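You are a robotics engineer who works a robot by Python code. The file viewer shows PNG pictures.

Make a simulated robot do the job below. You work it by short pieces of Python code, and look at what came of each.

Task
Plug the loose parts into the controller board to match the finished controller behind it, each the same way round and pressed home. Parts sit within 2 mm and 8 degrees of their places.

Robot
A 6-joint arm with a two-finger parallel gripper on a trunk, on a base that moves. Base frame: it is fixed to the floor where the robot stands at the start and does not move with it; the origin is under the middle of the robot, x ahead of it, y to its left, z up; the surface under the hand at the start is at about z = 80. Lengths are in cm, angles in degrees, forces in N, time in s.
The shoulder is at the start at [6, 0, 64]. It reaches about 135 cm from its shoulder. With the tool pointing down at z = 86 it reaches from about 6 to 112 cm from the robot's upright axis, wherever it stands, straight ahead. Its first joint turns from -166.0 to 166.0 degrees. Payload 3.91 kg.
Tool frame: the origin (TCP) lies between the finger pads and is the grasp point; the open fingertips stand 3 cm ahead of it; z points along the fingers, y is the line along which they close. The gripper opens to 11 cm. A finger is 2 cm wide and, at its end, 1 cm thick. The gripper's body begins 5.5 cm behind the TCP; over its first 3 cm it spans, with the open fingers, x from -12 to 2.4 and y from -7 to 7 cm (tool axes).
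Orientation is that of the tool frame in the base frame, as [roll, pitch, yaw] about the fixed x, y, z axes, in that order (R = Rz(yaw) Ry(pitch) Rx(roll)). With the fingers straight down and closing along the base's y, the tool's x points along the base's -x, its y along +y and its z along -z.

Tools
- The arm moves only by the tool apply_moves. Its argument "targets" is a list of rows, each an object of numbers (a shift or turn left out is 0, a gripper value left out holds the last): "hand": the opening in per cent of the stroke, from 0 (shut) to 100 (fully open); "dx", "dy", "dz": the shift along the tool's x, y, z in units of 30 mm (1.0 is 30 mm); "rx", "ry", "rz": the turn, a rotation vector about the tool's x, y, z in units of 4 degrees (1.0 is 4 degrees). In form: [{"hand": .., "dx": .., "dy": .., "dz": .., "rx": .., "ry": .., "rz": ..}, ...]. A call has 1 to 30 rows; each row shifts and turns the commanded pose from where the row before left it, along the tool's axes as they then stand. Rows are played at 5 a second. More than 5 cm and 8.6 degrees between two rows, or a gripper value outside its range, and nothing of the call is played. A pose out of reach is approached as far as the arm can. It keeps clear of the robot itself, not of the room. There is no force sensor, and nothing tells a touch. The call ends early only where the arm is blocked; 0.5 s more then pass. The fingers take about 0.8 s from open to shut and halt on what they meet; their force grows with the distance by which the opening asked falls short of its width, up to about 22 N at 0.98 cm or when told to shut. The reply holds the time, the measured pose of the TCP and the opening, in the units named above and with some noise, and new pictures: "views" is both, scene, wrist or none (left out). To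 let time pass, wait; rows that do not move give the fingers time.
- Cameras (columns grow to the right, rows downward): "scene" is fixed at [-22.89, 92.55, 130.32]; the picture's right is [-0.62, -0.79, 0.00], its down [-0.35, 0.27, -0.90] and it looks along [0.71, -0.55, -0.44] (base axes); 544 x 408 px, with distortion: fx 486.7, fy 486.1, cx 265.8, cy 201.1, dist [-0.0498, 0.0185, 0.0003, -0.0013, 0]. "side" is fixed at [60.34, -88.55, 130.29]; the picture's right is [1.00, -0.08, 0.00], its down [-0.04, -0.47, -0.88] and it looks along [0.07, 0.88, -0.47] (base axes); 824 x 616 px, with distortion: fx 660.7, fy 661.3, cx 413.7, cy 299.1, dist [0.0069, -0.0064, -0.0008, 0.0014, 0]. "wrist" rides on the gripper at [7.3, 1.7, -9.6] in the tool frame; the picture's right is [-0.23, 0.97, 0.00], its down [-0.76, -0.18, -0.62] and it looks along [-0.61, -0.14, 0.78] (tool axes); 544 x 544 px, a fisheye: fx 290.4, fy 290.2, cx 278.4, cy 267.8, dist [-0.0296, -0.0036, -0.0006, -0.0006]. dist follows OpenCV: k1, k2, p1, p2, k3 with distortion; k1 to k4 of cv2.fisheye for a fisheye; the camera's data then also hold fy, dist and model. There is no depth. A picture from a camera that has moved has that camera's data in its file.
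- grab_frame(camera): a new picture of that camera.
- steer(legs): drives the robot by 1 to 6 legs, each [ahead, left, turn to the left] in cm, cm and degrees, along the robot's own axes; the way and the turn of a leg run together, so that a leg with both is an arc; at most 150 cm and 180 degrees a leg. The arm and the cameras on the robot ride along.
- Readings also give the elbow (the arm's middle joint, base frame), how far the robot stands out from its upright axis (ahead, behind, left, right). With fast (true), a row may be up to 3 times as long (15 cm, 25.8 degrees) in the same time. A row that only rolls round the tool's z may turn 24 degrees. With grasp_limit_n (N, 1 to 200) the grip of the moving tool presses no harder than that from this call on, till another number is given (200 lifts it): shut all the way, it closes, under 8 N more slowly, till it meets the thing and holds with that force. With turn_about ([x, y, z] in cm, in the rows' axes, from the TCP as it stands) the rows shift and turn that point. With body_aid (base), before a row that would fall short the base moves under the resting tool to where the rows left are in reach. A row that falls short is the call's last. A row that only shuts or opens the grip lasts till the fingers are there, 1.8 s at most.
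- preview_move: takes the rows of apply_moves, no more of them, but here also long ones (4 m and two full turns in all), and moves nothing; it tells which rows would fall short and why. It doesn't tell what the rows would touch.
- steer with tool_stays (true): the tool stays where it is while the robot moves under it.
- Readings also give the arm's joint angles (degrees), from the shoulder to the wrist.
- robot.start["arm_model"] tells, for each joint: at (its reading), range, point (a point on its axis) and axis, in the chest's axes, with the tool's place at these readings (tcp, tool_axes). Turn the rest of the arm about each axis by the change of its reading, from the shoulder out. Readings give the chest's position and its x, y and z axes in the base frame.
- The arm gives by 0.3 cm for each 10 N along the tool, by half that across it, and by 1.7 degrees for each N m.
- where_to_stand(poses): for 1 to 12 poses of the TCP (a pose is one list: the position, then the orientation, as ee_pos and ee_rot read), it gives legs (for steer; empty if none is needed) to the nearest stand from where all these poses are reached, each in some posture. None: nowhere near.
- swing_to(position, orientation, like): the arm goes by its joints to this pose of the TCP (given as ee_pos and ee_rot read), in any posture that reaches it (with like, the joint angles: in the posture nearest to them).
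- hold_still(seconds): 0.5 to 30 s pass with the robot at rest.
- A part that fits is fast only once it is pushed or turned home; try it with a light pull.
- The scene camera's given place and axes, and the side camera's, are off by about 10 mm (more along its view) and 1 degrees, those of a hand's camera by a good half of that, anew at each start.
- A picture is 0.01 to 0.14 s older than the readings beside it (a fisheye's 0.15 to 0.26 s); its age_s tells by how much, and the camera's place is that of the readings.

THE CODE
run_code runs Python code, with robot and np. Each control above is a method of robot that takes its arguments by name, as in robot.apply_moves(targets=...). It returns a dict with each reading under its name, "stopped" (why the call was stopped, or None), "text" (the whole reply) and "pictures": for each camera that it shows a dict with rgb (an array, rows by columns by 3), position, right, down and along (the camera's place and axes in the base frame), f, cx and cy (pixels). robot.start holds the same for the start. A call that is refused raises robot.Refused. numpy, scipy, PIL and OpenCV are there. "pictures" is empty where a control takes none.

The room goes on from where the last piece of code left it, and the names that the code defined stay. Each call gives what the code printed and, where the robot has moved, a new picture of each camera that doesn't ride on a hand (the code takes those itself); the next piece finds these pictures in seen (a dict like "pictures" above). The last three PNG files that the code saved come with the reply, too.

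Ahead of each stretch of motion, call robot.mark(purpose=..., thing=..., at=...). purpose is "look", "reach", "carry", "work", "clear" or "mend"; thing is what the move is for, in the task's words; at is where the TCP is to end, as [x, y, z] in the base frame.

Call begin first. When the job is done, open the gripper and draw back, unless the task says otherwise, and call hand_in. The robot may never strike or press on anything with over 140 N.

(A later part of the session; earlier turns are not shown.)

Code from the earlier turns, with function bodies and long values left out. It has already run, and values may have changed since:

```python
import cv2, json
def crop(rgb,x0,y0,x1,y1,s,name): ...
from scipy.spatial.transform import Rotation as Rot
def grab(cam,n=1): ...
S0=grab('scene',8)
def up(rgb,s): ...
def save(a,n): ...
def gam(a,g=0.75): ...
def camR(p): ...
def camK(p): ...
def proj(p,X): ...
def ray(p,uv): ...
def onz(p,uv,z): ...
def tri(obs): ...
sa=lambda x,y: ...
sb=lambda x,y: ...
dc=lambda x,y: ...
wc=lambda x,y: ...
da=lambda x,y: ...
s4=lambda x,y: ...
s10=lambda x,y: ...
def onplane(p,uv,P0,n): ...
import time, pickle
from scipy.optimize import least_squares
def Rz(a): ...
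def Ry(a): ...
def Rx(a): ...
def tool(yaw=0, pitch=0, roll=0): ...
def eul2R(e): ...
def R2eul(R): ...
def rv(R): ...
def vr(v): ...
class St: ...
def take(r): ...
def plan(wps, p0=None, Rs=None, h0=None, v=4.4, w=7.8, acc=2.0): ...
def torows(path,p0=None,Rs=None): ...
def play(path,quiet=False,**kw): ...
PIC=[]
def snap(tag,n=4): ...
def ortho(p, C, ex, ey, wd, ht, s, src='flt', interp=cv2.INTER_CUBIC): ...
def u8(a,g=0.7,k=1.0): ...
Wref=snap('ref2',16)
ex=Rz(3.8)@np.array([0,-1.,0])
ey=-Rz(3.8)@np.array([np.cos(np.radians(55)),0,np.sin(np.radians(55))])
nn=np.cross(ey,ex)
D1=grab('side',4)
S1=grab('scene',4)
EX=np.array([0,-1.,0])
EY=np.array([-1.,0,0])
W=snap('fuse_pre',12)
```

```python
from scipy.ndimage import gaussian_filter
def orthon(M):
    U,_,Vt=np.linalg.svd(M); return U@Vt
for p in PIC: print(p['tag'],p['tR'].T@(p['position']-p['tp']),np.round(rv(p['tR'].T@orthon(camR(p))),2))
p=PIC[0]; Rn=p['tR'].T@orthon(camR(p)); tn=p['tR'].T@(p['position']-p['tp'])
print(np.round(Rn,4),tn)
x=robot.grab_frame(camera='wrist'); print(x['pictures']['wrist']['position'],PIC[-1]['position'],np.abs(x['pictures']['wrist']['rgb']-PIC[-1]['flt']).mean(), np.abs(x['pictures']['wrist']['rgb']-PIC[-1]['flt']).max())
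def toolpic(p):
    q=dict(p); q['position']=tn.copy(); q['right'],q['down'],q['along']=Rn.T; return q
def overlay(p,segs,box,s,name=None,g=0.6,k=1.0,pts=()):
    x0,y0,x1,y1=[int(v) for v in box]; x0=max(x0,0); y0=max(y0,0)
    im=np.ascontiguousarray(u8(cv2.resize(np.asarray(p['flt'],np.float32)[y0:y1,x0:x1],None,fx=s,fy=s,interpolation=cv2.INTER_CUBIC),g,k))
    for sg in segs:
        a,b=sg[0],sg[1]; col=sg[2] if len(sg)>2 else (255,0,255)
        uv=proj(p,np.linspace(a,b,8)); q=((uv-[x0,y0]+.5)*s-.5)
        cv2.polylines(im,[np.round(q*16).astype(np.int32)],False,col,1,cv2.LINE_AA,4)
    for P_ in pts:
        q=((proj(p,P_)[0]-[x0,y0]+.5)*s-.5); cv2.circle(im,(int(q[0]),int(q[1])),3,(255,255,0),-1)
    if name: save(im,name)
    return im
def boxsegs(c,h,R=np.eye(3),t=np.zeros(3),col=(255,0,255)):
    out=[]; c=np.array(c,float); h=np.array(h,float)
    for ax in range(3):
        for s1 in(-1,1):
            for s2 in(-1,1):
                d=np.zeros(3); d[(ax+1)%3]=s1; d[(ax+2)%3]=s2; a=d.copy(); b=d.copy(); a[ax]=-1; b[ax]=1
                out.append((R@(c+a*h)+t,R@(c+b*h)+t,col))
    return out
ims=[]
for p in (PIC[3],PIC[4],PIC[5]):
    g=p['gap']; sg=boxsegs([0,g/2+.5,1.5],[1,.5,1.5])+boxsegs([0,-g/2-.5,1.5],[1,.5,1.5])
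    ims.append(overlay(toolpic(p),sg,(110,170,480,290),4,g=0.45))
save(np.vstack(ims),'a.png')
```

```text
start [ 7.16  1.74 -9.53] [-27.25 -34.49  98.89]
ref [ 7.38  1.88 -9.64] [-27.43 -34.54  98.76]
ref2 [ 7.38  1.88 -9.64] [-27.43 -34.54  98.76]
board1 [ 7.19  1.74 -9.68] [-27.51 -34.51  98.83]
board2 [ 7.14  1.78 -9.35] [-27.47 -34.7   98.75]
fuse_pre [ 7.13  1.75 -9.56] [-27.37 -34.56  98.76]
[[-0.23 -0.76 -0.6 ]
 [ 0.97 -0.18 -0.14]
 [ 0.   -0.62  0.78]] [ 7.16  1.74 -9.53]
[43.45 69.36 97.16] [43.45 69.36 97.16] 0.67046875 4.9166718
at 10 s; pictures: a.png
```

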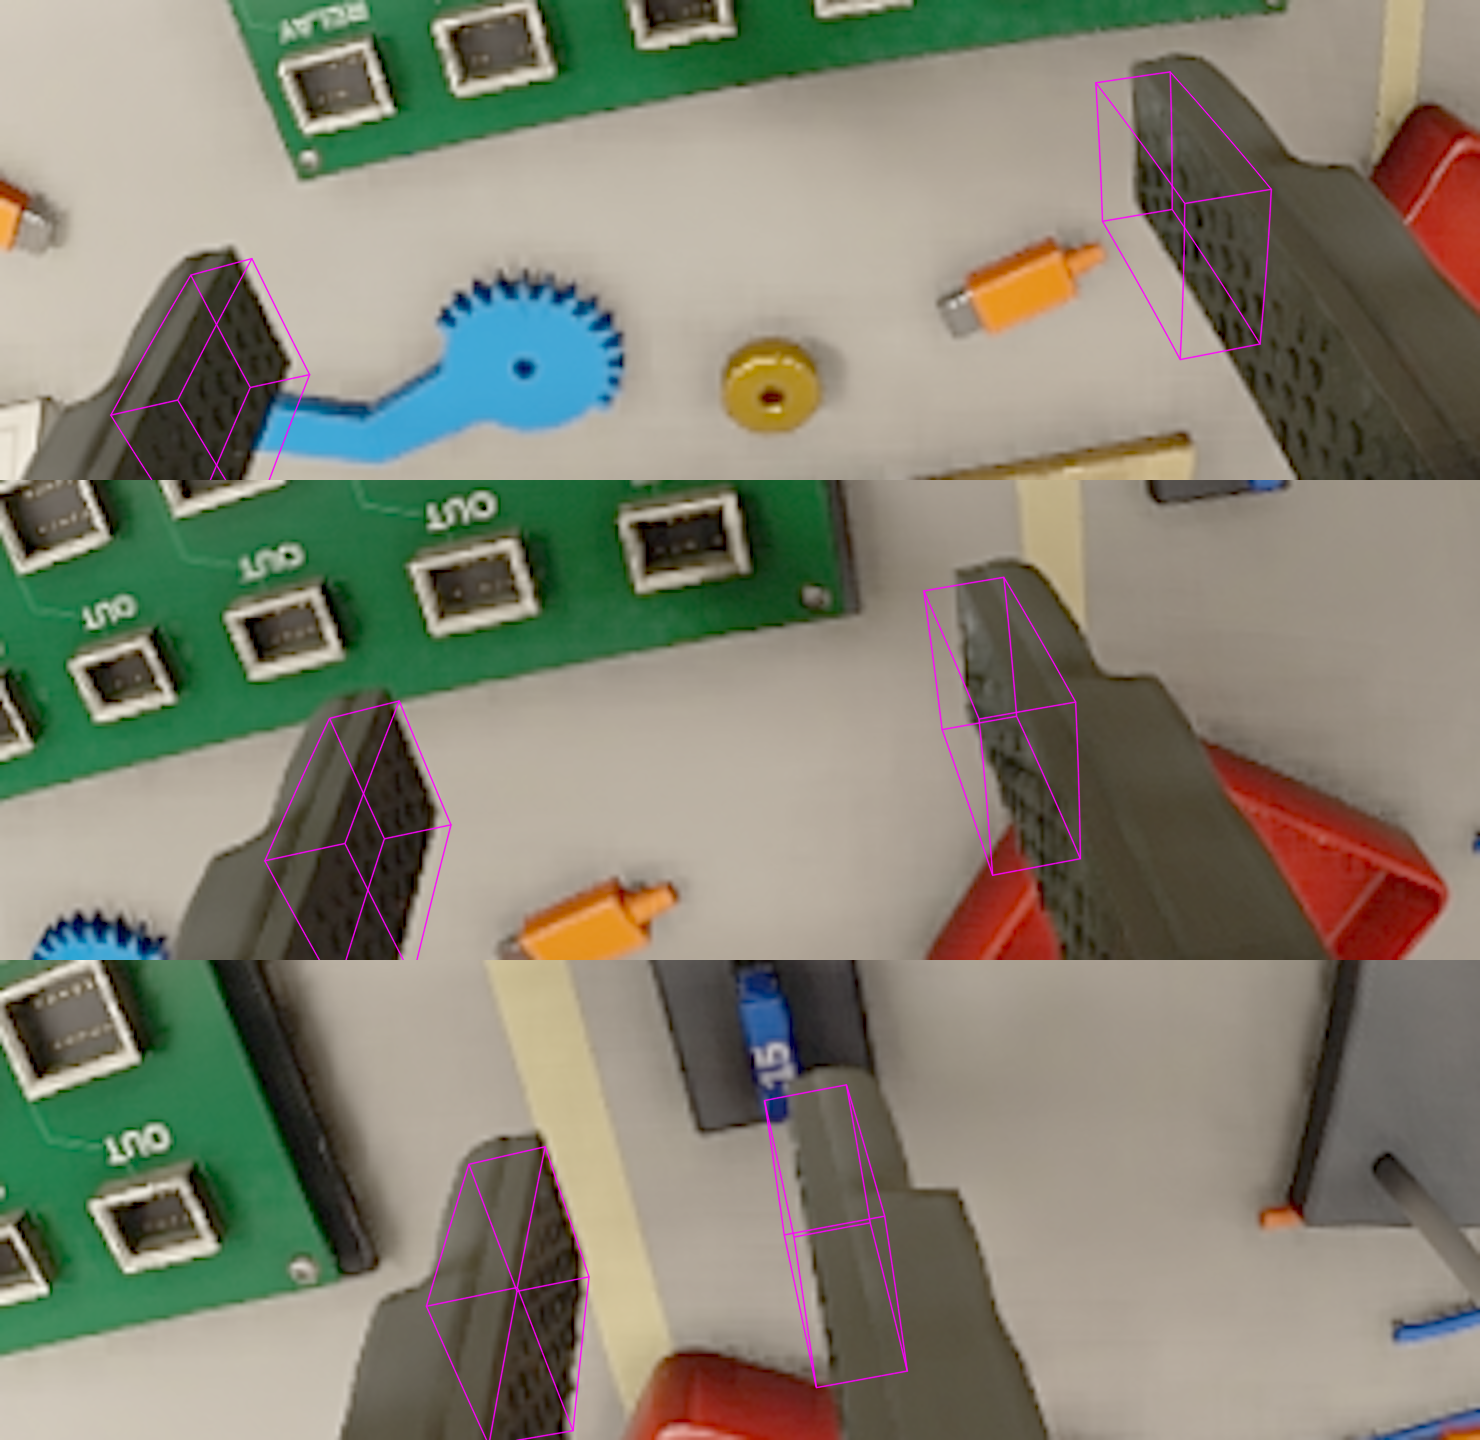

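```python
for p in PIC: print(p['tag'],p['cR'].T@(p['position']-p['cp']),np.round(rv(p['cR'].T@orthon(camR(p))),2),p['tp']-p['cp'], p['position'], np.round(p['along'],4))
# generic renderer: coverage of every face of a set of boxes / cylinders
def castids(o,D,prims):
    n=len(D); best=np.full(n,1e9); ids=np.zeros(n,int)
    Di=1/np.where(np.abs(D)<1e-9,1e-9,D)
    for k,pr in enumerate(prims):
        if pr[0]=='box':
            c,h=np.array(pr[1]),np.array(pr[2]); t1=(c-h-o)*Di; t2=(c+h-o)*Di
            tn_=np.minimum(t1,t2); tf=np.maximum(t1,t2).min(1); ax=tn_.argmax(1); t=tn_.max(1)
            hit=(t<tf)&(t>0)&(t<best); f=ax*2+(D[np.arange(n),ax]<0)
        else:
            c,r,hh=np.array(pr[1]),pr[2],pr[3]; oc=o-c
            a=D[:,0]**2+D[:,1]**2+1e-12; b=oc[0]*D[:,0]+oc[1]*D[:,1]; cc=oc[0]**2+oc[1]**2-r*r; dis=b*b-a*cc; sq=np.sqrt(np.maximum(dis,0))
            ta,tb=(-b-sq)/a,(-b+sq)/a; z1=(-hh-oc[2])*Di[:,2]; z2=(hh-oc[2])*Di[:,2]; za,zb=np.minimum(z1,z2),np.maximum(z1,z2)
            t=np.maximum(ta,za); hit=(dis>0)&(t<np.minimum(tb,zb))&(t>0)&(t<best); f=np.where(za>ta,5,0)
        grp=pr[-1] if isinstance(pr[-1],dict) else None
        fid=(1+k*6+f) if grp is None else np.array([grp.get(i,1+k*6+i) for i in range(6)])[f]
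        best=np.where(hit,t,best); ids=np.where(hit,fid,ids)
    return ids,best
SS=4
_u=(np.arange(544*SS)+.5)/SS-.5; _U,_V=np.meshgrid(_u,_u)
_p=dict(PIC[0]); _p['right'],_p['down'],_p['along']=np.eye(3)
RAYS=ray(_p,np.c_[_U.ravel(),_V.ravel()]).astype(np.float32).reshape(544*SS,544*SS,3); del _U,_V
def cover(p,R,t,prims,box,sig=0.45,keys=None):
    x0,y0,x1,y1=box; D=RAYS[y0*SS:y1*SS,x0*SS:x1*SS].reshape(-1,3)@(R.T@camR(p)).T.astype(np.float32); o=R.T@(p['position']-t)
    ids,_=castids(o,D,prims); ids=ids.reshape((y1-y0)*SS,(x1-x0)*SS)
    if keys is None: keys=np.unique(ids)
    C=[]
    for k in keys:
        m=cv2.GaussianBlur((ids==k).astype(np.float32),(0,0),sig*SS,borderType=cv2.BORDER_REPLICATE)
        C.append(cv2.resize(m,(x1-x0,y1-y0),interpolation=cv2.INTER_AREA))
    return np.stack(C,-1),keys
def primbox(p,R,t,prims,m=3):
    pts=[]
    for pr in prims:
        h=np.array(pr[2]) if pr[0]=='box' else np.array([pr[2],pr[2],pr[3]])
        pts+= [np.array(pr[1])+h*np.array([a,b,c]) for a in(-1,0,1) for b in(-1,0,1) for c in(-1,1)]
    uv=proj(p,np.array(pts)@R.T+t); lo=np.floor(uv.min(0))-m; hi=np.ceil(uv.max(0))+m+1
    return [int(np.clip(v,0,544)) for v in (lo[0],lo[1],hi[0],hi[1])]
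SOC={'OUT1':(460,245),'OUT2':(609,238),'OUT3':(759,231),'OUT4':(908,224),'REL1':(1066,215),'REL2':(1211,208),'DRV1':(467,394),'DRV2':(616,387),'DRV3':(766,380),'DRV4':(915,372),'REL3':(1075,385),'BUZ1':(1220,378),'FUS1':(473,544),'FUS2':(623,536),'FUS3':(773,529),'FUS4':(923,522),'CPU1':(536,700),'DIS1':(1167,647),'POT1':(773,687),'POT2':(935,679)}
cam0=PIC[3]['position']; ZR=81.6
def o2w(u,v,z):
    X=np.array([46-(v-455.5)/38,52-(u-759.5)/38,81.]); return cam0+(X-cam0)*(cam0[2]-z)/(cam0[2]-81)
Bt=o2w(834.75,463.5,ZR); Byaw=2.75
SB={k:(Rz(Byaw).T@(o2w(*v,ZR)-Bt))[:2] for k,v in SOC.items()}
print(Bt,SB)
for k in ['OUT1','DRV1','FUS1']:
    pass
obs={'DRV1':[(3,1017,281),(4,672,335),(5,309,466)],'OUT1':[(3,1024,385),(4,701,464),(5,368,591)],'FUS1':[(3,1006,172),(4,639,200),(5,261,337)],'DRV2':[(3,911,287),(4,531,371),(5,209,510)]}
for k,o in obs.items(): print(k,*tri([(PIC[i],(np.array([u,v])+.5)/2.5-.5) for i,u,v in o]))
print('screw',*tri([(PIC[i],(np.array([u,v])+.5)/2.5-.5) for i,u,v in [(3,1070,423),(4,785,498),(5,464,619)]]))
print('tan',*tri([(PIC[i],(np.array([u,v])+.5)/2.5-.5) for i,u,v in [(3,1255,272),(4,1056,266),(5,719,323)]]))
print('blue',*tri([(PIC[i],(np.array([u,v])+.5)/2.5-.5) for i,u,v in [(3,1254,366),(4,1066,400),(5,761,491)]]))
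ims=[overlay(PIC[5],[],(30,100,190,260),8,g=0.6)]
save(ims[0],'a.png')
```

```text
start [ 7.16  1.74 -9.53] [-27.25 -34.49  98.89] [0. 0. 0.] [ 51.78  -4.4  114.89] [ 0.61 -0.14 -0.78]
ref [ 7.38  1.97 -9.7 ] [-27.13 -34.56  98.87] [-0.06  0.04  0.  ] [ 55.11  46.12 100.34] [ 0.99 -0.08 -0.13]
ref2 [ 7.38  1.97 -9.7 ] [-27.13 -34.56  98.87] [-0.06  0.04  0.  ] [ 55.11  46.12 100.34] [ 0.99 -0.08 -0.13]
board1 [ 7.09  1.85 -9.78] [-27.35 -34.52  98.81] [0.08 0.1  0.09] [ 43.8   49.35 104.78] [ 0.61 -0.1  -0.78]
board2 [ 6.88  2.01 -9.46] [-27.54 -34.62  98.79] [0.25 0.27 0.11] [ 43.8   60.53 100.46] [ 0.62 -0.1  -0.78]
fuse_pre [ 6.84  1.84 -9.66] [-27.04 -34.77  98.75] [0.27 0.05 0.1 ] [43.45 69.36 97.16] [ 0.61 -0.1  -0.78]
[45.74 50.   81.6 ] {'OUT1': array([6.06, 9.33]), 'OUT2': array([6.06, 5.51]), 'OUT3': array([6.05, 1.65]), 'OUT4': array([ 6.05, -2.17]), 'REL1': array([ 6.08, -6.23]), 'REL2': array([ 6.08, -9.95]), 'DRV1': array([2.23, 9.34]), 'DRV2': array([2.23, 5.51]), 'DRV3': array([2.22, 1.66]), 'DRV4': array([ 2.25, -2.17]), 'REL3': array([ 1.72, -6.25]), 'BUZ1': array([ 1.72, -9.98]), 'FUS1': array([-1.62,  9.37]), 'FUS2': array([-1.6 ,  5.51]), 'FUS3': array([-1.6 ,  1.66]), 'FUS4': array([-1.61, -2.19]), 'CPU1': array([-5.69,  7.95]), 'DIS1': array([-5.11, -8.29]), 'POT1': array([-5.65,  1.86]), 'POT2': array([-5.64, -2.3 ])}
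DRV1 [47.46 59.19 82.27] [array([1. , 0.3]), array([-2.3, -0.7]), array([1.2, 0.2])]
OUT1 [51.16 59.37 82.29] [array([0.7, 0.5]), array([-1.5, -0.3]), array([ 0.7, -0.3])]
FUS1 [43.82 59.06 82.22] [array([0.8, 1.6]), array([-1.7, -0.7]), array([ 0.4, -1.4])]
DRV2 [47.65 55.49 82.34] [array([0.9, 1. ]), array([-2.1, -0.8]), array([ 0.9, -0.3])]
screw [52.78 61.52 81.82] [array([0.7, 0. ]), array([-1.5,  0.2]), array([ 0.7, -0.3])]
tan [46.21 69.27 82.89] [array([0.3, 0.5]), array([-0.7, -0.7]), array([ 0.3, -0.1])]
blue [50.02 69.61 82.82] [array([0.5, 0.6]), array([-0.9, -0.6]), array([ 0.2, -0.3])]
at 10 s; pictures: a.png
```

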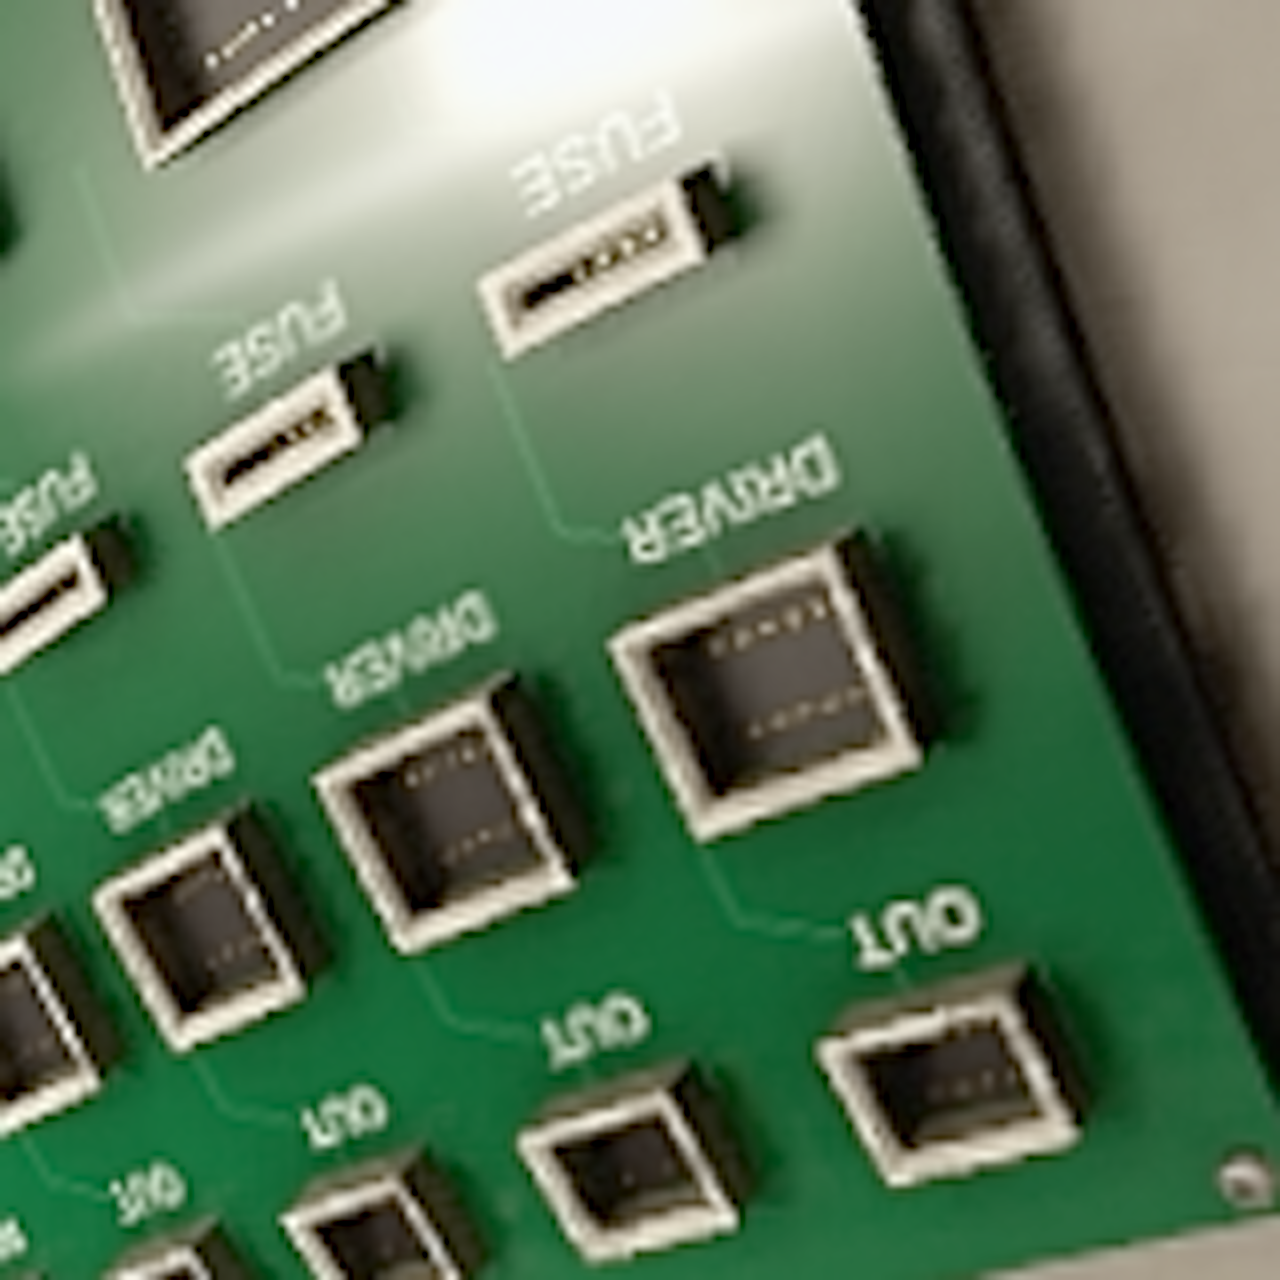

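```python
_old_cast=castids
def castids(o,D,prims):
    if prims[0][0]!='sock': return _old_cast(o,D,prims)
    _,c,h,w,ch=prims[0]; a,b=h[0],h[1]; H=2*h[2]
    ids,t=_old_cast(o,D,[('box',c,h)])
    top=ids==6; Dt=D[top]; P=o+Dt*t[top,None]; ia,ib=a-w,b-w
    mouth=(np.abs(P[:,0])<ia+ch)&(np.abs(P[:,1])<ib+ch)
    Pm=P[mouth]; Dm=Dt[mouth]; sl=Dm[:,:2]/(-Dm[:,2:3])   # sideways per depth
    dep=np.full((len(Pm),4),1e9)
    for j,(ax,sg,lim) in enumerate([(0,1,ia),(0,-1,ia),(1,1,ib),(1,-1,ib)]):
        x=Pm[:,ax]*sg; s=sl[:,ax]*sg
        d1=np.where(s+1>1e-6,(lim+ch-x)/np.maximum(s+1,1e-6),1e9); d1=np.where(d1<=ch,d1,1e9)
        d2=np.where(s>1e-6,(lim-x)/np.maximum(s,1e-6),1e9); d2=np.where(d2>ch,d2,1e9)
        dep[:,j]=np.minimum(d1,d2)
    j=dep.argmin(1); d=dep.min(1); f=np.where(d<=ch,10+j,np.where(d<H,20+j,30))
    tt=ids[top]; tt[mouth]=f; ids[top]=tt
    return ids,t
DIM={'OUT':[0.8,1.04],'REL':[0.94,1.14],'DRV':[1.0,1.19],'BUZ':[0.73,0.88],'FUS':[0.35,1.05],'CPU':[1.19,2.63],'DIS':[1.19,2.15]}
SH=dict(w=0.25,ch=0.1,H=0.55)
def sockprims(k,dim=None,sh=None):
    d=dim or DIM[k[:3]]; s=sh or SH
    return [('sock',[0,0,-s['H']/2],[d[0],d[1],s['H']/2],s['w'],s['ch'])]
def solvecol(C,I,wt=None,grad=True):
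    h,w,n=C.shape; A=C.reshape(-1,n)
    if grad:
        yy,xx=np.mgrid[0:h,0:w]; A=np.c_[A,A[:,0]*(xx.ravel()/w-.5),A[:,0]*(yy.ravel()/h-.5)]
    Y=I.reshape(-1,3); W=np.ones(len(Y)) if wt is None else wt.ravel()
    col=np.linalg.solve((A*W[:,None]).T@A+1e-3*np.eye(A.shape[1]),(A*W[:,None]).T@Y)
    return (A@col).reshape(h,w,3),col
def shift2d(p,R,t,prims,mask=None,it=6,m=2,ret=False):
    # image shift that lays the model on the picture
    box=primbox(p,R,t,prims,m+3); x0,y0,x1,y1=box
    if x1-x0<8 or y1-y0<8: return None
    C,keys=cover(p,R,t,prims,box); near=cv2.dilate((C[...,0]<0.9).astype(np.uint8),np.ones((2*m+1,2*m+1),np.uint8)).astype(float)
    yy,xx=np.mgrid[y0:y1,x0:x1].astype(np.float32); d=np.zeros(2); wt=near.copy()
    if mask is not None: near=near*(~mask[y0:y1,x0:x1])
    for i in range(it):
        I=cv2.remap(p['flt'],xx+np.float32(d[0]),yy+np.float32(d[1]),cv2.INTER_CUBIC)
        M,col=solvecol(C,I,wt); r=I-M; e=np.sqrt((r**2).mean(-1)); wt=near/(1+(e/20)**2)
        gy,gx=np.gradient((M+I)/2,axis=(0,1)); J=np.stack([gx,gy],-1).reshape(-1,2); W=np.repeat(wt.ravel(),3)
        A=C.reshape(-1,C.shape[-1]); w1=wt.ravel(); G=np.linalg.inv((A*w1[:,None]).T@A+1e-3*np.eye(A.shape[1]))
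        Jr=J.reshape(len(A),6); Jr=(Jr-A@(G@((A*w1[:,None]).T@Jr))).reshape(-1,2)
        Hs=(Jr*W[:,None]).T@Jr; d-=np.clip(np.linalg.solve(Hs+1e-6*np.eye(2),(Jr*W[:,None]).T@r.ravel()),-1,1)*0.9
    rms=np.sqrt((e**2*near).sum()/max(near.sum(),1))
    return (d,rms,I,M) if ret else (d,rms)
ZR=82.25; Bt=o2w(834.75,463.5,ZR); SB={k:(Rz(Byaw).T@(o2w(*v,ZR)-Bt))[:2] for k,v in SOC.items()}
def sockT(k,Bt_=None,By=None):
    R=Rz(Byaw if By is None else By); return R,(Bt if Bt_ is None else Bt_)+R@np.r_[SB[k],0]
rows=[]
for i in (3,4,5):
    r=[]
    for k in ['OUT1','DRV1','FUS1','REL3','CPU1','DRV3']:
        R,t=sockT(k); d,rms,I,M=shift2d(PIC[i],R,t,sockprims(k),it=10,ret=True); print(i,k,d,round(rms,1))
        r.append(np.vstack([cv2.resize(u8(I),(240,200),interpolation=cv2.INTER_NEAREST),cv2.resize(u8(M),(240,200),interpolation=cv2.INTER_NEAREST)]))
    rows.append(np.hstack(r))
save(np.vstack(rows),'a.png')
```

```text
Traceback (most recent call last):
  File "code13", line 54, in <module>
    R,t=sockT(k); d,rms,I,M=shift2d(PIC[i],R,t,sockprims(k),it=10,ret=True); print(i,k,d,round(rms,1))
                            ~~~~~~~^^^^^^^^^^^^^^^^^^^^^^^^^^^^^^^^^^^^^^^^
  File "code13", line 33, in shift2d
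    box=primbox(p,R,t,prims,m+3); x0,y0,x1,y1=box
  File "code12", line 37, in primbox
    h=np.array(pr[2]) if pr[0]=='box' else np.array([pr[2],pr[2],pr[3]])
                                           ~~~~~~~~^^^^^^^^^^^^^^^^^^^^^
ValueError: setting an array element with a sequence. The requested array has an inhomogeneous shape after 1 dimensions. The detected shape was (3,) + inhomogeneous part.
at 10 s; pictures: none, as the robot has not moved
```

```python
def primbox(p,R,t,prims,m=3):
    pts=[]
    for pr in prims:
        h=np.array(pr[2]) if pr[0]!='cyl' else np.array([pr[2],pr[2],pr[3]])
        pts+= [np.array(pr[1])+h*np.array([a,b,c]) for a in(-1,0,1) for b in(-1,0,1) for c in(-1,1)]
    uv=proj(p,np.array(pts)@R.T+t); lo=np.floor(uv.min(0))-m; hi=np.ceil(uv.max(0))+m+1
    return [int(np.clip(v,0,544)) for v in (lo[0],lo[1],hi[0],hi[1])]
rows=[]
for i in (3,4,5):
    r=[]
    for k in ['OUT1','DRV1','FUS1','REL3','CPU1','DRV3']:
        R,t=sockT(k); d,rms,I,M=shift2d(PIC[i],R,t,sockprims(k),it=10,ret=True); print(i,k,d,round(rms,1))
        r.append(np.vstack([cv2.resize(u8(I),(240,200),interpolation=cv2.INTER_NEAREST),cv2.resize(u8(M),(240,200),interpolation=cv2.INTER_NEAREST)]))
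    rows.append(np.hstack(r))
save(np.vstack(rows),'a.png')
```

```text
3 OUT1 [ 0.28 -0.08] 15.4
3 DRV1 [ 0.35 -0.26] 15.8
3 FUS1 [ 0.58 -0.22] 15.4
3 REL3 [ 0.22 -0.21] 21.1
3 CPU1 [-0.1   0.27] 22.4
3 DRV3 [-0.08 -0.02] 19.2
4 OUT1 [1.06 1.06] 17.6
4 DRV1 [1.15 1.26] 26.3
4 FUS1 [2.23 1.72] 20.6
4 REL3 [-0.13  1.51] 33.2
4 CPU1 [ 0.94 -0.26] 25.4
4 DRV3 [-0.35  1.87] 26.5
5 OUT1 [0.34 0.93] 19.6
5 DRV1 [0.35 0.88] 22.5
5 FUS1 [-0.11  1.76] 29.1
5 REL3 [0.57 0.53] 19.1
5 CPU1 [0.48 0.62] 44.9
5 DRV3 [0.38 0.93] 19.8
at 10 s; pictures: a.png
```

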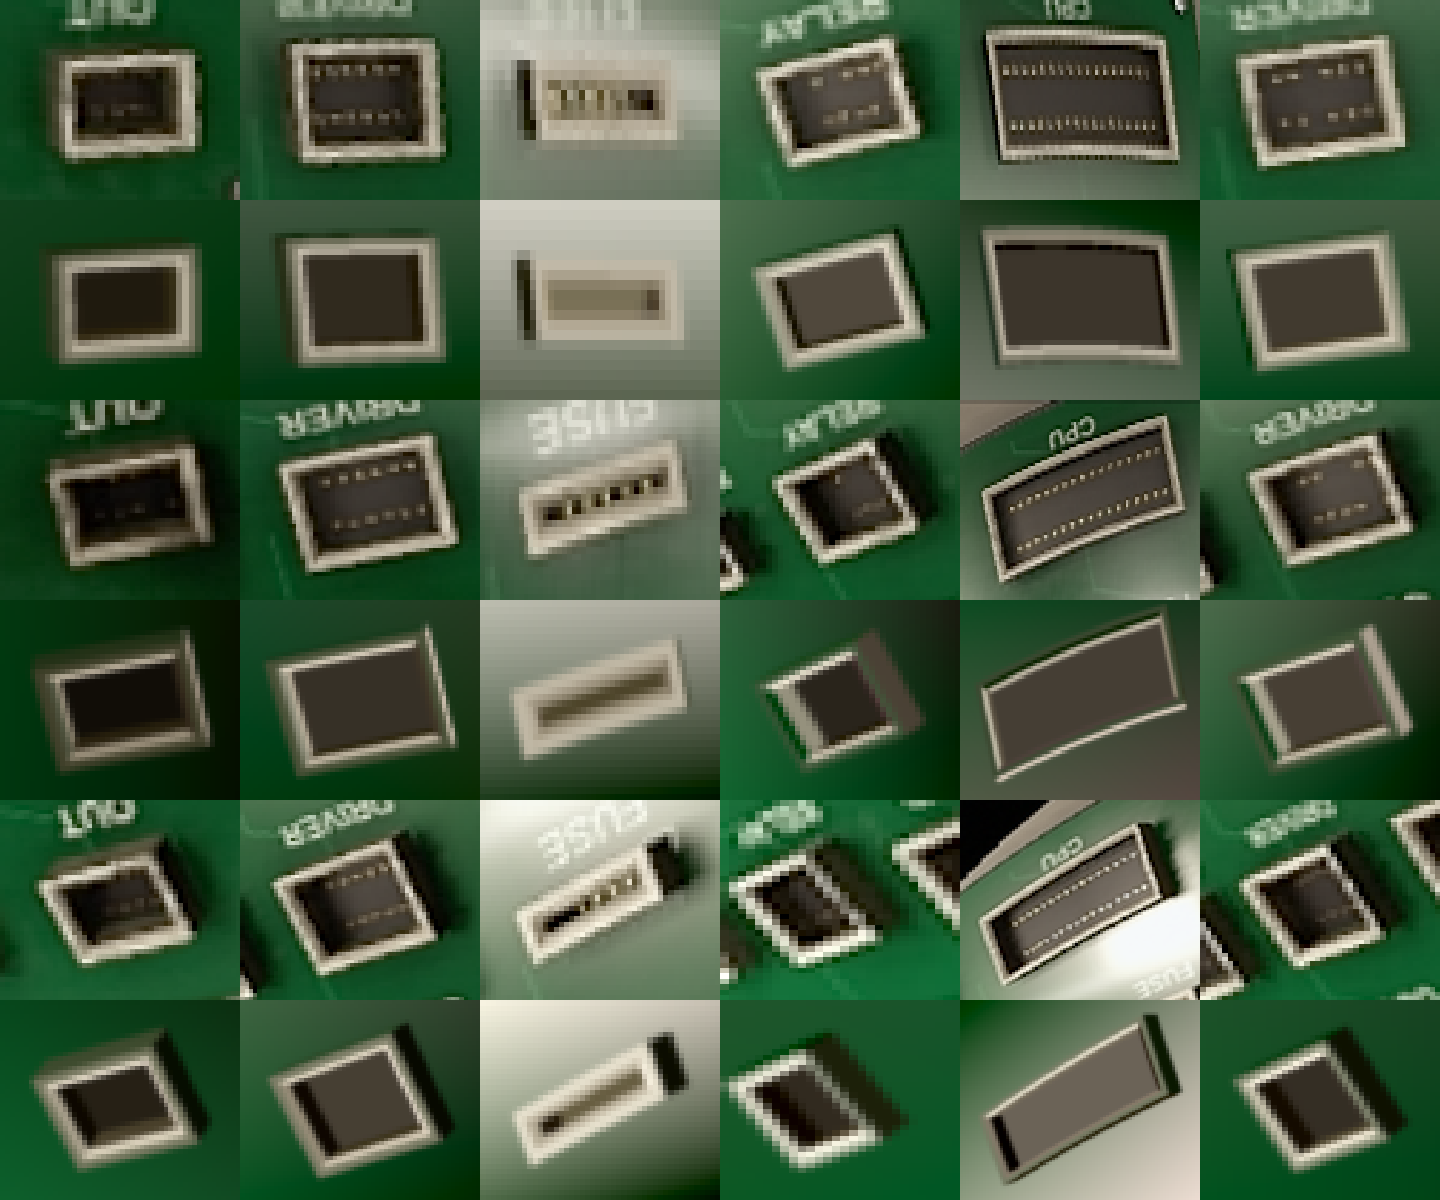

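```python
_cast2=castids
def castids(o,D,prims):
    ids,t=_cast2(o,D,prims)
    if prims[0][0]=='sock': ids=np.where((ids>=10)&(ids<14),6,ids)
    return ids,t
def shift2d(p,R,t,prims,mask=None,it=5,m=2,ret=False,search=0,d0=(0,0),sig=0.4):
    box=primbox(p,R,t,prims,m+2); x0,y0,x1,y1=box
    if x1-x0<8 or y1-y0<8: return None
    C,keys=cover(p,R,t,prims,box,sig=sig); near=cv2.dilate((C[...,0]<0.9).astype(np.uint8),np.ones((2*m+1,2*m+1),np.uint8)).astype(float)
    if 30 in keys: near*=1-0.8*cv2.erode((C[...,list(keys).index(30)]>0.95).astype(np.uint8),np.ones((2,2),np.uint8))
    yy,xx=np.mgrid[y0:y1,x0:x1].astype(np.float32); d=np.array(d0,float)
    if mask is not None: near=near*(~mask[y0:y1,x0:x1])
    wt=near.copy()
    if search and 6 in keys:
        Tm=C[...,list(keys).index(6)]; s=search; G=np.pad(p['flt'][...,0],s+4,mode='edge').astype(np.float32); G=G-cv2.GaussianBlur(G,(0,0),2.5); Tm=Tm-cv2.GaussianBlur(Tm,(0,0),2.5)
        cc=cv2.matchTemplate(G[y0+4:y1+2*s+4,x0+4:x1+2*s+4],Tm,cv2.TM_CCOEFF_NORMED); j,i=np.unravel_index(cc.argmax(),cc.shape); d=np.array([i-s,j-s],float)
    for i in range(it):
        I=cv2.remap(p['flt'],xx+np.float32(d[0]),yy+np.float32(d[1]),cv2.INTER_CUBIC)
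        M,col=solvecol(C,I,wt); r=I-M; e=np.sqrt((r**2).mean(-1)); wt=near/(1+(e/30)**2)
        gy,gx=np.gradient((M+I)/2,axis=(0,1)); J=np.stack([gx,gy],-1).reshape(-1,2); W=np.repeat(wt.ravel(),3)
        A=C.reshape(-1,C.shape[-1]); w1=wt.ravel(); G=np.linalg.inv((A*w1[:,None]).T@A+1e-3*np.eye(A.shape[1]))
        Jr=J.reshape(len(A),6); Jr=(Jr-A@(G@((A*w1[:,None]).T@Jr))).reshape(-1,2)
        Hs=(Jr*W[:,None]).T@Jr; d-=np.clip(np.linalg.solve(Hs+1e-6*np.eye(2),(Jr*W[:,None]).T@r.ravel()),-.7,.7)*0.6
    rms=np.sqrt((e**2*near).sum()/max(near.sum(),1))
    return (d,rms,I,M) if ret else (d,rms)
t0=time.time()
MEAS={}
for i in (3,4,5):
    for k in SB:
        if k[:3]=='POT': continue
        R,t=sockT(k); d,rms=shift2d(PIC[i],R,t,sockprims(k),it=6,search=5); MEAS[i,k]=(d,rms)
    print(i,[(k,np.round(MEAS[i,k][0],1).tolist(),round(MEAS[i,k][1])) for k in SB if k[:3]!='POT'])
print(time.time()-t0)
def cost(ks,dim=None,sh=None):
    s=0
    for i,k in ks:
        R,t=sockT(k); s+=shift2d(PIC[i],R,t,sockprims(k,dim,sh),it=3,d0=MEAS[i,k][0])[1]**2
    return s/len(ks)
good=[(i,k) for (i,k) in MEAS if (i<5 or k[3] in '123' and k[:3] in('OUT','DRV','FUS'))]
for rep in range(2):
    for ty in DIM:
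        ks=[g for g in good if g[1][:3]==ty][:8]
        for j in (0,1):
            c=[]; 
            for dd in (-.03,0,.03):
                d=list(DIM[ty]); d[j]+=dd; c.append(cost(ks,dim=d))
            den=c[0]-2*c[1]+c[2]; DIM[ty][j]+=float(np.clip(.03*(c[0]-c[2])/(2*den),-.05,.05)) if den>0 else (-.03 if c[0]<c[2] else .03)
    ks=[g for g in good if g[1][:3] in('OUT','DRV') and g[0]>3]
    for key,stp in (('w',.02),('ch',.03),('H',.08)):
        c=[]
        for dd in (-stp,0,stp):
            s=dict(SH); s[key]+=dd; c.append(cost(ks,sh=s))
        den=c[0]-2*c[1]+c[2]; SH[key]+=float(np.clip(stp*(c[0]-c[2])/(2*den),-2*stp,2*stp)) if den>0 else (-stp if c[0]<c[2] else stp)
    print(DIM,SH,c,time.time()-t0)
```

```text
3 [('OUT1', [0.2, 0.1], 22), ('OUT2', [-0.1, 0.1], 23), ('OUT3', [-0.1, 0.1], 23), ('OUT4', [-0.1, 0.4], 24), ('REL1', [-0.2, 0.0], 21), ('REL2', [-0.4, 0.1], 21), ('DRV1', [0.3, -0.1], 22), ('DRV2', [0.1, -0.1], 25), ('DRV3', [-0.1, 0.1], 26), ('DRV4', [-0.1, -0.1], 26), ('REL3', [-0.1, 0.0], 26), ('BUZ1', [-0.3, 0.2], 22), ('FUS1', [0.5, -0.1], 19), ('FUS2', [0.4, -0.4], 20), ('FUS3', [-0.1, -0.2], 21), ('FUS4', [-0.1, -0.1], 22), ('CPU1', [-0.0, 0.0], 29), ('DIS1', [-0.8, -0.1], 31)]
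4 [('OUT1', [2.7, 1.2], 22), ('OUT2', [2.3, 1.0], 24), ('OUT3', [3.0, 1.1], 24), ('OUT4', [2.9, 1.1], 24), ('REL1', [2.7, 0.2], 20), ('REL2', [2.2, 0.0], 29), ('DRV1', [2.8, 1.2], 29), ('DRV2', [2.8, 1.3], 28), ('DRV3', [2.9, 1.1], 27), ('DRV4', [2.5, 0.9], 24), ('REL3', [2.8, 0.5], 21), ('BUZ1', [2.5, 0.2], 27), ('FUS1', [2.8, 1.7], 20), ('FUS2', [2.7, 1.3], 22), ('FUS3', [2.7, 1.1], 22), ('FUS4', [2.8, 0.9], 22), ('CPU1', [2.1, 2.1], 31), ('DIS1', [2.1, 0.4], 30)]
Traceback (most recent call last):
  File "code15", line 32, in <module>
    R,t=sockT(k); d,rms=shift2d(PIC[i],R,t,sockprims(k),it=6,search=5); MEAS[i,k]=(d,rms)
                  ^^^^^
TypeError: cannot unpack non-iterable NoneType object
at 10 s; pictures: none, as the robot has not moved
```

```python
# camera mount in the tool frame: nominal (tn,Rn) and calibrated (tc,Rc)
tn=np.array([7.3,1.7,-9.6]); Rn=Rot.from_matrix(np.array([p['tR'].T@orthon(camR(p)) for p in PIC])).mean().as_matrix()
tc=np.array([7.1,1.55,-9.15]); Rc=Rn.copy()
def toolpic(p):
    q=dict(p); q['position']=tc.copy(); q['right'],q['down'],q['along']=Rc.T; return q
def fingerprims(g,m=0.1):
    out=[]
    for s in(1,-1):
        out.append(('box',[0,s*(g/2+.62),1.8],[1.05+m,.62+m,1.2+m])); out.append(('box',[0,s*(g/2+1.15),-2.5],[1.1+m,1.15+m,3.2+m]))
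    out.append(('box',[0,0,-8],[2.4+m,7+m,2.5+m])); return out
_yy,_xx=np.mgrid[0:544,0:544]; OUTSIDE=(np.hypot(_xx-278.4,_yy-267.8)>296)|(_xx<2)|(_yy<2)|(_xx>541)|(_yy>541)
def handmask(p,m=0.12):
    D=RAYS[SS//2::SS,SS//2::SS].reshape(-1,3)@Rc.T
    ids,_=_old_cast(tc,D,fingerprims(p['gap'],m)); return (ids.reshape(544,544)>0)|OUTSIDE|(_yy>350)
def visible(p,mask,R,t,prims,lim=0.0):
    pr=prims[0]; h=np.array(pr[2]); pts=np.array([[a*h[0],b*h[1],0] for a in(-1,-.5,0,.5,1) for b in(-1,-.5,0,.5,1)])@R.T+t
    uv=np.round(proj(p,pts)).astype(int)
    if uv.min()<0 or uv.max()>543: return False
    return mask[uv[:,1],uv[:,0]].mean()<=lim
t0=time.time(); MEAS={}
for i in (3,4,5):
    mk=handmask(PIC[i])
    for k in SB:
        if k[:3]=='POT': continue
        R,t=sockT(k)
        if visible(PIC[i],mk,R,t,sockprims(k)): MEAS[i,k]=shift2d(PIC[i],R,t,sockprims(k),it=6,search=5)
print([(k,np.round(v[0],1).tolist(),round(v[1])) for k,v in MEAS.items() if k[0]==5],time.time()-t0)
def cost(ks,dim=None,sh=None):
    s=0
    for i,k in ks:
        R,t=sockT(k); s+=shift2d(PIC[i],R,t,sockprims(k,dim,sh),it=3,d0=MEAS[i,k][0])[1]**2
    return s/len(ks)
good=[(i,k) for (i,k) in MEAS if (i<5 or k[3] in '123' and k[:3] in('OUT','DRV','FUS'))]
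for rep in range(3):
    for ty in DIM:
        ks=[g for g in good if g[1][:3]==ty][:8]
        for j in (0,1):
            c=[]; 
            for dd in (-.03,0,.03):
                d=list(DIM[ty]); d[j]+=dd; c.append(cost(ks,dim=d))
            den=c[0]-2*c[1]+c[2]; DIM[ty][j]+=float(np.clip(.03*(c[0]-c[2])/(2*den),-.05,.05)) if den>0 else (-.03 if c[0]<c[2] else .03)
    ks=[g for g in good if g[1][:3] in('OUT','DRV') and g[0]>3]
    for key,stp in (('w',.02),('ch',.03),('H',.08)):
        c=[]
        for dd in (-stp,0,stp):
            s=dict(SH); s[key]+=dd; c.append(cost(ks,sh=s))
        den=c[0]-2*c[1]+c[2]; SH[key]+=float(np.clip(stp*(c[0]-c[2])/(2*den),-2*stp,2*stp)) if den>0 else (-stp if c[0]<c[2] else stp)
    print({k:np.round(v,3).tolist() for k,v in DIM.items()},SH,c,time.time()-t0)
```

```text
[((5, 'OUT1'), [0.1, 1.0], 28), ((5, 'OUT2'), [0.4, 1.1], 26), ((5, 'OUT3'), [0.9, 1.0], 26), ((5, 'OUT4'), [0.8, 1.0], 26), ((5, 'REL1'), [0.5, 0.1], 24), ((5, 'REL2'), [0.2, 0.1], 48), ((5, 'DRV1'), [-0.0, 1.2], 29), ((5, 'DRV2'), [0.1, 1.3], 28), ((5, 'DRV3'), [0.5, 1.0], 27), ((5, 'DRV4'), [0.4, 0.8], 25), ((5, 'FUS1'), [-0.5, 2.0], 30), ((5, 'FUS2'), [0.1, 1.2], 25), ((5, 'FUS3'), [0.1, 1.2], 24), ((5, 'FUS4'), [0.3, 1.0], 24)] 2.8803956508636475
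{'OUT': [0.77, 0.995], 'REL': [0.893, 1.112], 'DRV': [0.97, 1.156], 'BUZ': [0.699, 0.864], 'FUS': [0.362, 1.04], 'CPU': [1.14, 2.58], 'DIS': [1.154, 2.185]} {'w': 0.2438609268689284, 'ch': 0.07474939521635571, 'H': 0.7100000000000001} [np.float64(373.52341154446805), np.float64(362.8483905998711), np.float64(355.69430442694164)] 10.385355234146118
{'OUT': [0.744, 1.004], 'REL': [0.902, 1.112], 'DRV': [0.953, 1.159], 'BUZ': [0.7, 0.854], 'FUS': [0.361, 1.034], 'CPU': [1.16, 2.575], 'DIS': [1.16, 2.178]} {'w': 0.2267733217869279, 'ch': 0.07702406396573755, 'H': 0.7190168915740021} [np.float64(267.4949710353541), np.float64(263.62734917442015), np.float64(266.0720359674855)] 17.381650924682617
{'OUT': [0.739, 0.997], 'REL': [0.895, 1.104], 'DRV': [0.947, 1.152], 'BUZ': [0.692, 0.833], 'FUS': [0.356, 1.03], 'CPU': [1.15, 2.569], 'DIS': [1.152, 2.172]} {'w': 0.21888032568959334, 'ch': 0.0760264481650055, 'H': 0.7305939704862748} [np.float64(242.09855500696546), np.float64(236.8008809381625), np.float64(239.72030513165353)] 24.745097637176514
at 10 s; pictures: none, as the robot has not moved
```

```python
def withpose(p,pos,Rm):
    q=dict(p); q['position']=np.array(pos,float); q['right'],q['down'],q['along']=Rm.T; return q
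def measure_socks(p,Rb,tb,keys,search=0,mask=None):
    mk=handmask(p) if mask is None else mask; out={}
    for k in keys:
        t=tb+Rb@np.r_[SB[k],0]
        if not visible(p,mk,Rb,t,sockprims(k)): continue
        r=shift2d(p,Rb,t,sockprims(k),it=7,search=search,mask=mk)
        if r is None: continue
        uv0=proj(p,t)[0]; sc=np.linalg.norm(proj(p,t+Rb@np.array([0,.1,0]))[0]-uv0)*10
        if np.hypot(*(uv0-[278,268]))<285: out[k]=(uv0+r[0],r[1],sc)
    return out
KS=[k for k in SB if k[:3]!='POT']
views=[3,4,5]; VP={i:(PIC[i]['position'].copy(),orthon(camR(PIC[i]))) for i in views}
for rep in range(3):
    OB={i:measure_socks(withpose(PIC[i],*VP[i]),Rz(Byaw),Bt,KS,search=4 if rep==0 else 0) for i in views}
    def unpack(x):
        sb_={k:SB[k]+x[2*j:2*j+2] for j,k in enumerate(KS)}; o=2*len(KS)
        vp={i:(VP[i][0]+x[o+6*j:o+6*j+3],vr(x[o+6*j+3:o+6*j+6])@VP[i][1]) for j,i in enumerate(views)}
        return sb_,vp
    def res(x):
        sb_,vp=unpack(x); r=[]
        for i in views:
            ks=list(OB[i]); X=np.array([np.r_[sb_[k],0] for k in ks])@Rz(Byaw).T+Bt
            r.append(((proj(withpose(PIC[i],*vp[i]),X)-np.array([OB[i][k][0] for k in ks]))/0.12).ravel())
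            r.append((vp[i][0]-PIC[i]['position'])/1.0)
        r.append(x[:2*len(KS)]/0.3)
        r.append([(np.linalg.norm(vp[3][0]-vp[5][0])-np.linalg.norm(PIC[3]['position']-PIC[5]['position']))/0.01])
        for row in (['OUT1','OUT2','OUT3','OUT4'],['DRV1','DRV2','DRV3','DRV4'],['FUS1','FUS2','FUS3','FUS4']): r.append([(sb_[row[0]][0]-sb_[row[3]][0])/0.02])
        return np.concatenate(r)
    s=least_squares(res,np.zeros(2*len(KS)+6*len(views)),loss='soft_l1'); sb_,VP=unpack(s.x); SB.update(sb_)
    print(np.sqrt(np.mean(s.fun**2)))
np.set_printoptions(precision=3)
print(SB)
for i in views:
    p=PIC[i]; print(i,VP[i][0]-p['position'],'rot in tool',p['tR'].T@rv(VP[i][1]@orthon(camR(p)).T),'| vs ee',VP[i][0]-(p['tp']+p['tR']@tn),p['tR'].T@rv(VP[i][1]@(p['tR']@Rn).T),'| vs cmd',VP[i][0]-(p['cp']+p['cR']@tn),p['tR'].T@rv(VP[i][1]@(p['cR']@Rn).T))
    ks=list(OB[i]); X=np.array([np.r_[SB[k],0] for k in ks])@Rz(Byaw).T+Bt
    print(np.round(proj(withpose(p,*VP[i]),X)-np.array([OB[i][k][0] for k in ks]),2).T)
```

```text
0.32241120284171837
0.3201002620845576
0.32231031058907955
{'OUT1': array([5.904, 9.076]), 'OUT2': array([5.904, 5.337]), 'OUT3': array([5.905, 1.608]), 'OUT4': array([ 5.906, -2.127]), 'REL1': array([ 5.902, -6.058]), 'REL2': array([ 5.895, -9.688]), 'DRV1': array([2.173, 9.086]), 'DRV2': array([2.173, 5.352]), 'DRV3': array([2.173, 1.614]), 'DRV4': array([ 2.171, -2.109]), 'REL3': array([ 1.667, -6.044]), 'BUZ1': array([ 1.669, -9.675]), 'FUS1': array([-1.551,  9.103]), 'FUS2': array([-1.551,  5.358]), 'FUS3': array([-1.554,  1.616]), 'FUS4': array([-1.552, -2.105]), 'CPU1': array([-5.467,  7.688]), 'DIS1': array([-4.97 , -8.059]), 'POT1': array([-5.492,  1.805]), 'POT2': array([-5.487, -2.239])}
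3 [-0.207  0.    -0.133] rot in tool [ 0.003 -0.591  0.106] | vs ee [-0.102  0.046 -0.052] [-0.091 -0.628  0.113] | vs cmd [-0.006  0.163  0.047] [ 0.009 -0.528  0.114]
[[ 0.01 -0.01  0.02 -0.   -0.   -0.02  0.05  0.04  0.1  -0.08  0.   -0.01 -0.13 -0.12 -0.   -0.03  0.13  0.05]
 [-0.06 -0.01  0.04 -0.01  0.01 -0.03 -0.04 -0.01 -0.03  0.04  0.02 -0.01  0.02  0.1   0.04  0.03 -0.05 -0.03]]
4 [-0.215 -0.078  0.029] rot in tool [ 0.231 -0.298  0.098] | vs ee [-0.066  0.012 -0.224] [ 0.299 -0.424  0.103] | vs cmd [ 0.186  0.265 -0.111] [ 0.199 -0.424  0.102]
[[ 0.01  0.06 -0.01 -0.01  0.01 -0.   -0.04 -0.02 -0.05  0.08 -0.    0.02 -0.03  0.09  0.02  0.02 -0.06 -0.08]
 [ 0.09  0.02 -0.01 -0.01  0.01  0.03  0.02  0.02  0.01 -0.06 -0.02  0.01  0.01 -0.1  -0.06 -0.06  0.04  0.04]]
5 [-0.181  0.046 -0.013] rot in tool [ 0.066 -0.411  0.027] | vs ee [-0.016  0.105 -0.057] [ 0.105 -0.383  0.   ] | vs cmd [0.269 0.219 0.047] [ 0.405 -0.283  0.101]
[[-0.01 -0.07 -0.02  0.02 -0.01  0.06  0.01 -0.01 -0.05  0.01  0.15 -0.03 -0.04  0.03]
 [-0.02  0.   -0.02  0.01 -0.02 -0.02  0.01 -0.    0.05  0.   -0.05  0.01  0.03  0.03]]
at 10 s; pictures: none, as the robot has not moved
```

```python
f4=lambda x,y:np.array([110+(x+.5)/4-.5,170+(y+.5)/4-.5])
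FO=[(11,-1,1,f4(232,248)),(11,-1,-1,f4(291,366)),(11,1,1,f4(1133,66)),(11,1,-1,f4(1135,203)),(6.6,-1,1,f4(387,210)),(6.6,-1,-1,f4(437,335)),(6.6,1,1,f4(957,92)),(6.6,1,-1,f4(968,238)),(2.75,-1,1,f4(540,176)),(2.75,-1,-1,f4(583,305)),(2.75,1,1,f4(790,113))]
def fres(x,pr=True):
    q=withpose(PIC[3],x[:3],vr(x[3:6])@Rn)
    r=[(proj(q,[sx*x[6],sy*(g/2+x[7]),3.0])[0]-uv)/0.5 for g,sy,sx,uv in FO]
    return np.r_[np.concatenate(r),(x[3]-0.12)/.1,(x[4]+0.43)/.1,(x[5]-.05)/.3,(x[:3]-tn)/0.5]
s=least_squares(fres,np.r_[tn,0,0,0,1,0]); print(s.x,np.round(s.fun*.5,2)); print(np.sqrt(np.diag(np.linalg.inv(s.jac.T@s.jac))))
tc=s.x[:3].copy(); Rc=vr(s.x[3:6])@Rn; FW,FG=s.x[6:8]
ims=[]
for p,box in ((PIC[3],(130,220,210,300)),(PIC[3],(370,170,450,250)),(PIC[4],(160,210,240,290)),(PIC[4],(330,180,410,260)),(PIC[5],(200,200,280,280)),(PIC[5],(285,180,365,260))):
    g=p['gap']+2*FG; sg=boxsegs([0,g/2+.5,1.5],[FW,.5,1.5])+boxsegs([0,-g/2-.5,1.5],[FW,.5,1.5])
    ims.append(overlay(toolpic(p),sg,box,6,g=0.45))
save(np.vstack([np.hstack(ims[0::2]),np.hstack(ims[1::2])]),'a.png')
save(np.hstack([overlay(PIC[3],[],(470,50,520,170),10,g=.5),overlay(PIC[4],[],(390,65,440,185),10,g=.5),overlay(PIC[5],[],(270,100,320,220),10,g=.5)]),'b.png')
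```

```text
[ 6.837  1.509 -8.968  0.08  -0.43  -0.14   0.977  0.122] [ 0.14 -0.02  0.23 -0.04  0.07 -0.43  0.48  0.62 -0.11 -0.42  0.66 -0.07 -0.69 -0.09  0.52 -1.06 -0.73 -0.76 -0.3   0.26 -0.05  1.95 -0.2  -0.   -0.32 -0.46
 -0.19  0.63]
[0.04  0.031 0.059 0.096 0.1   0.116 0.01  0.019]
at 10 s; pictures: a.png, b.png
```

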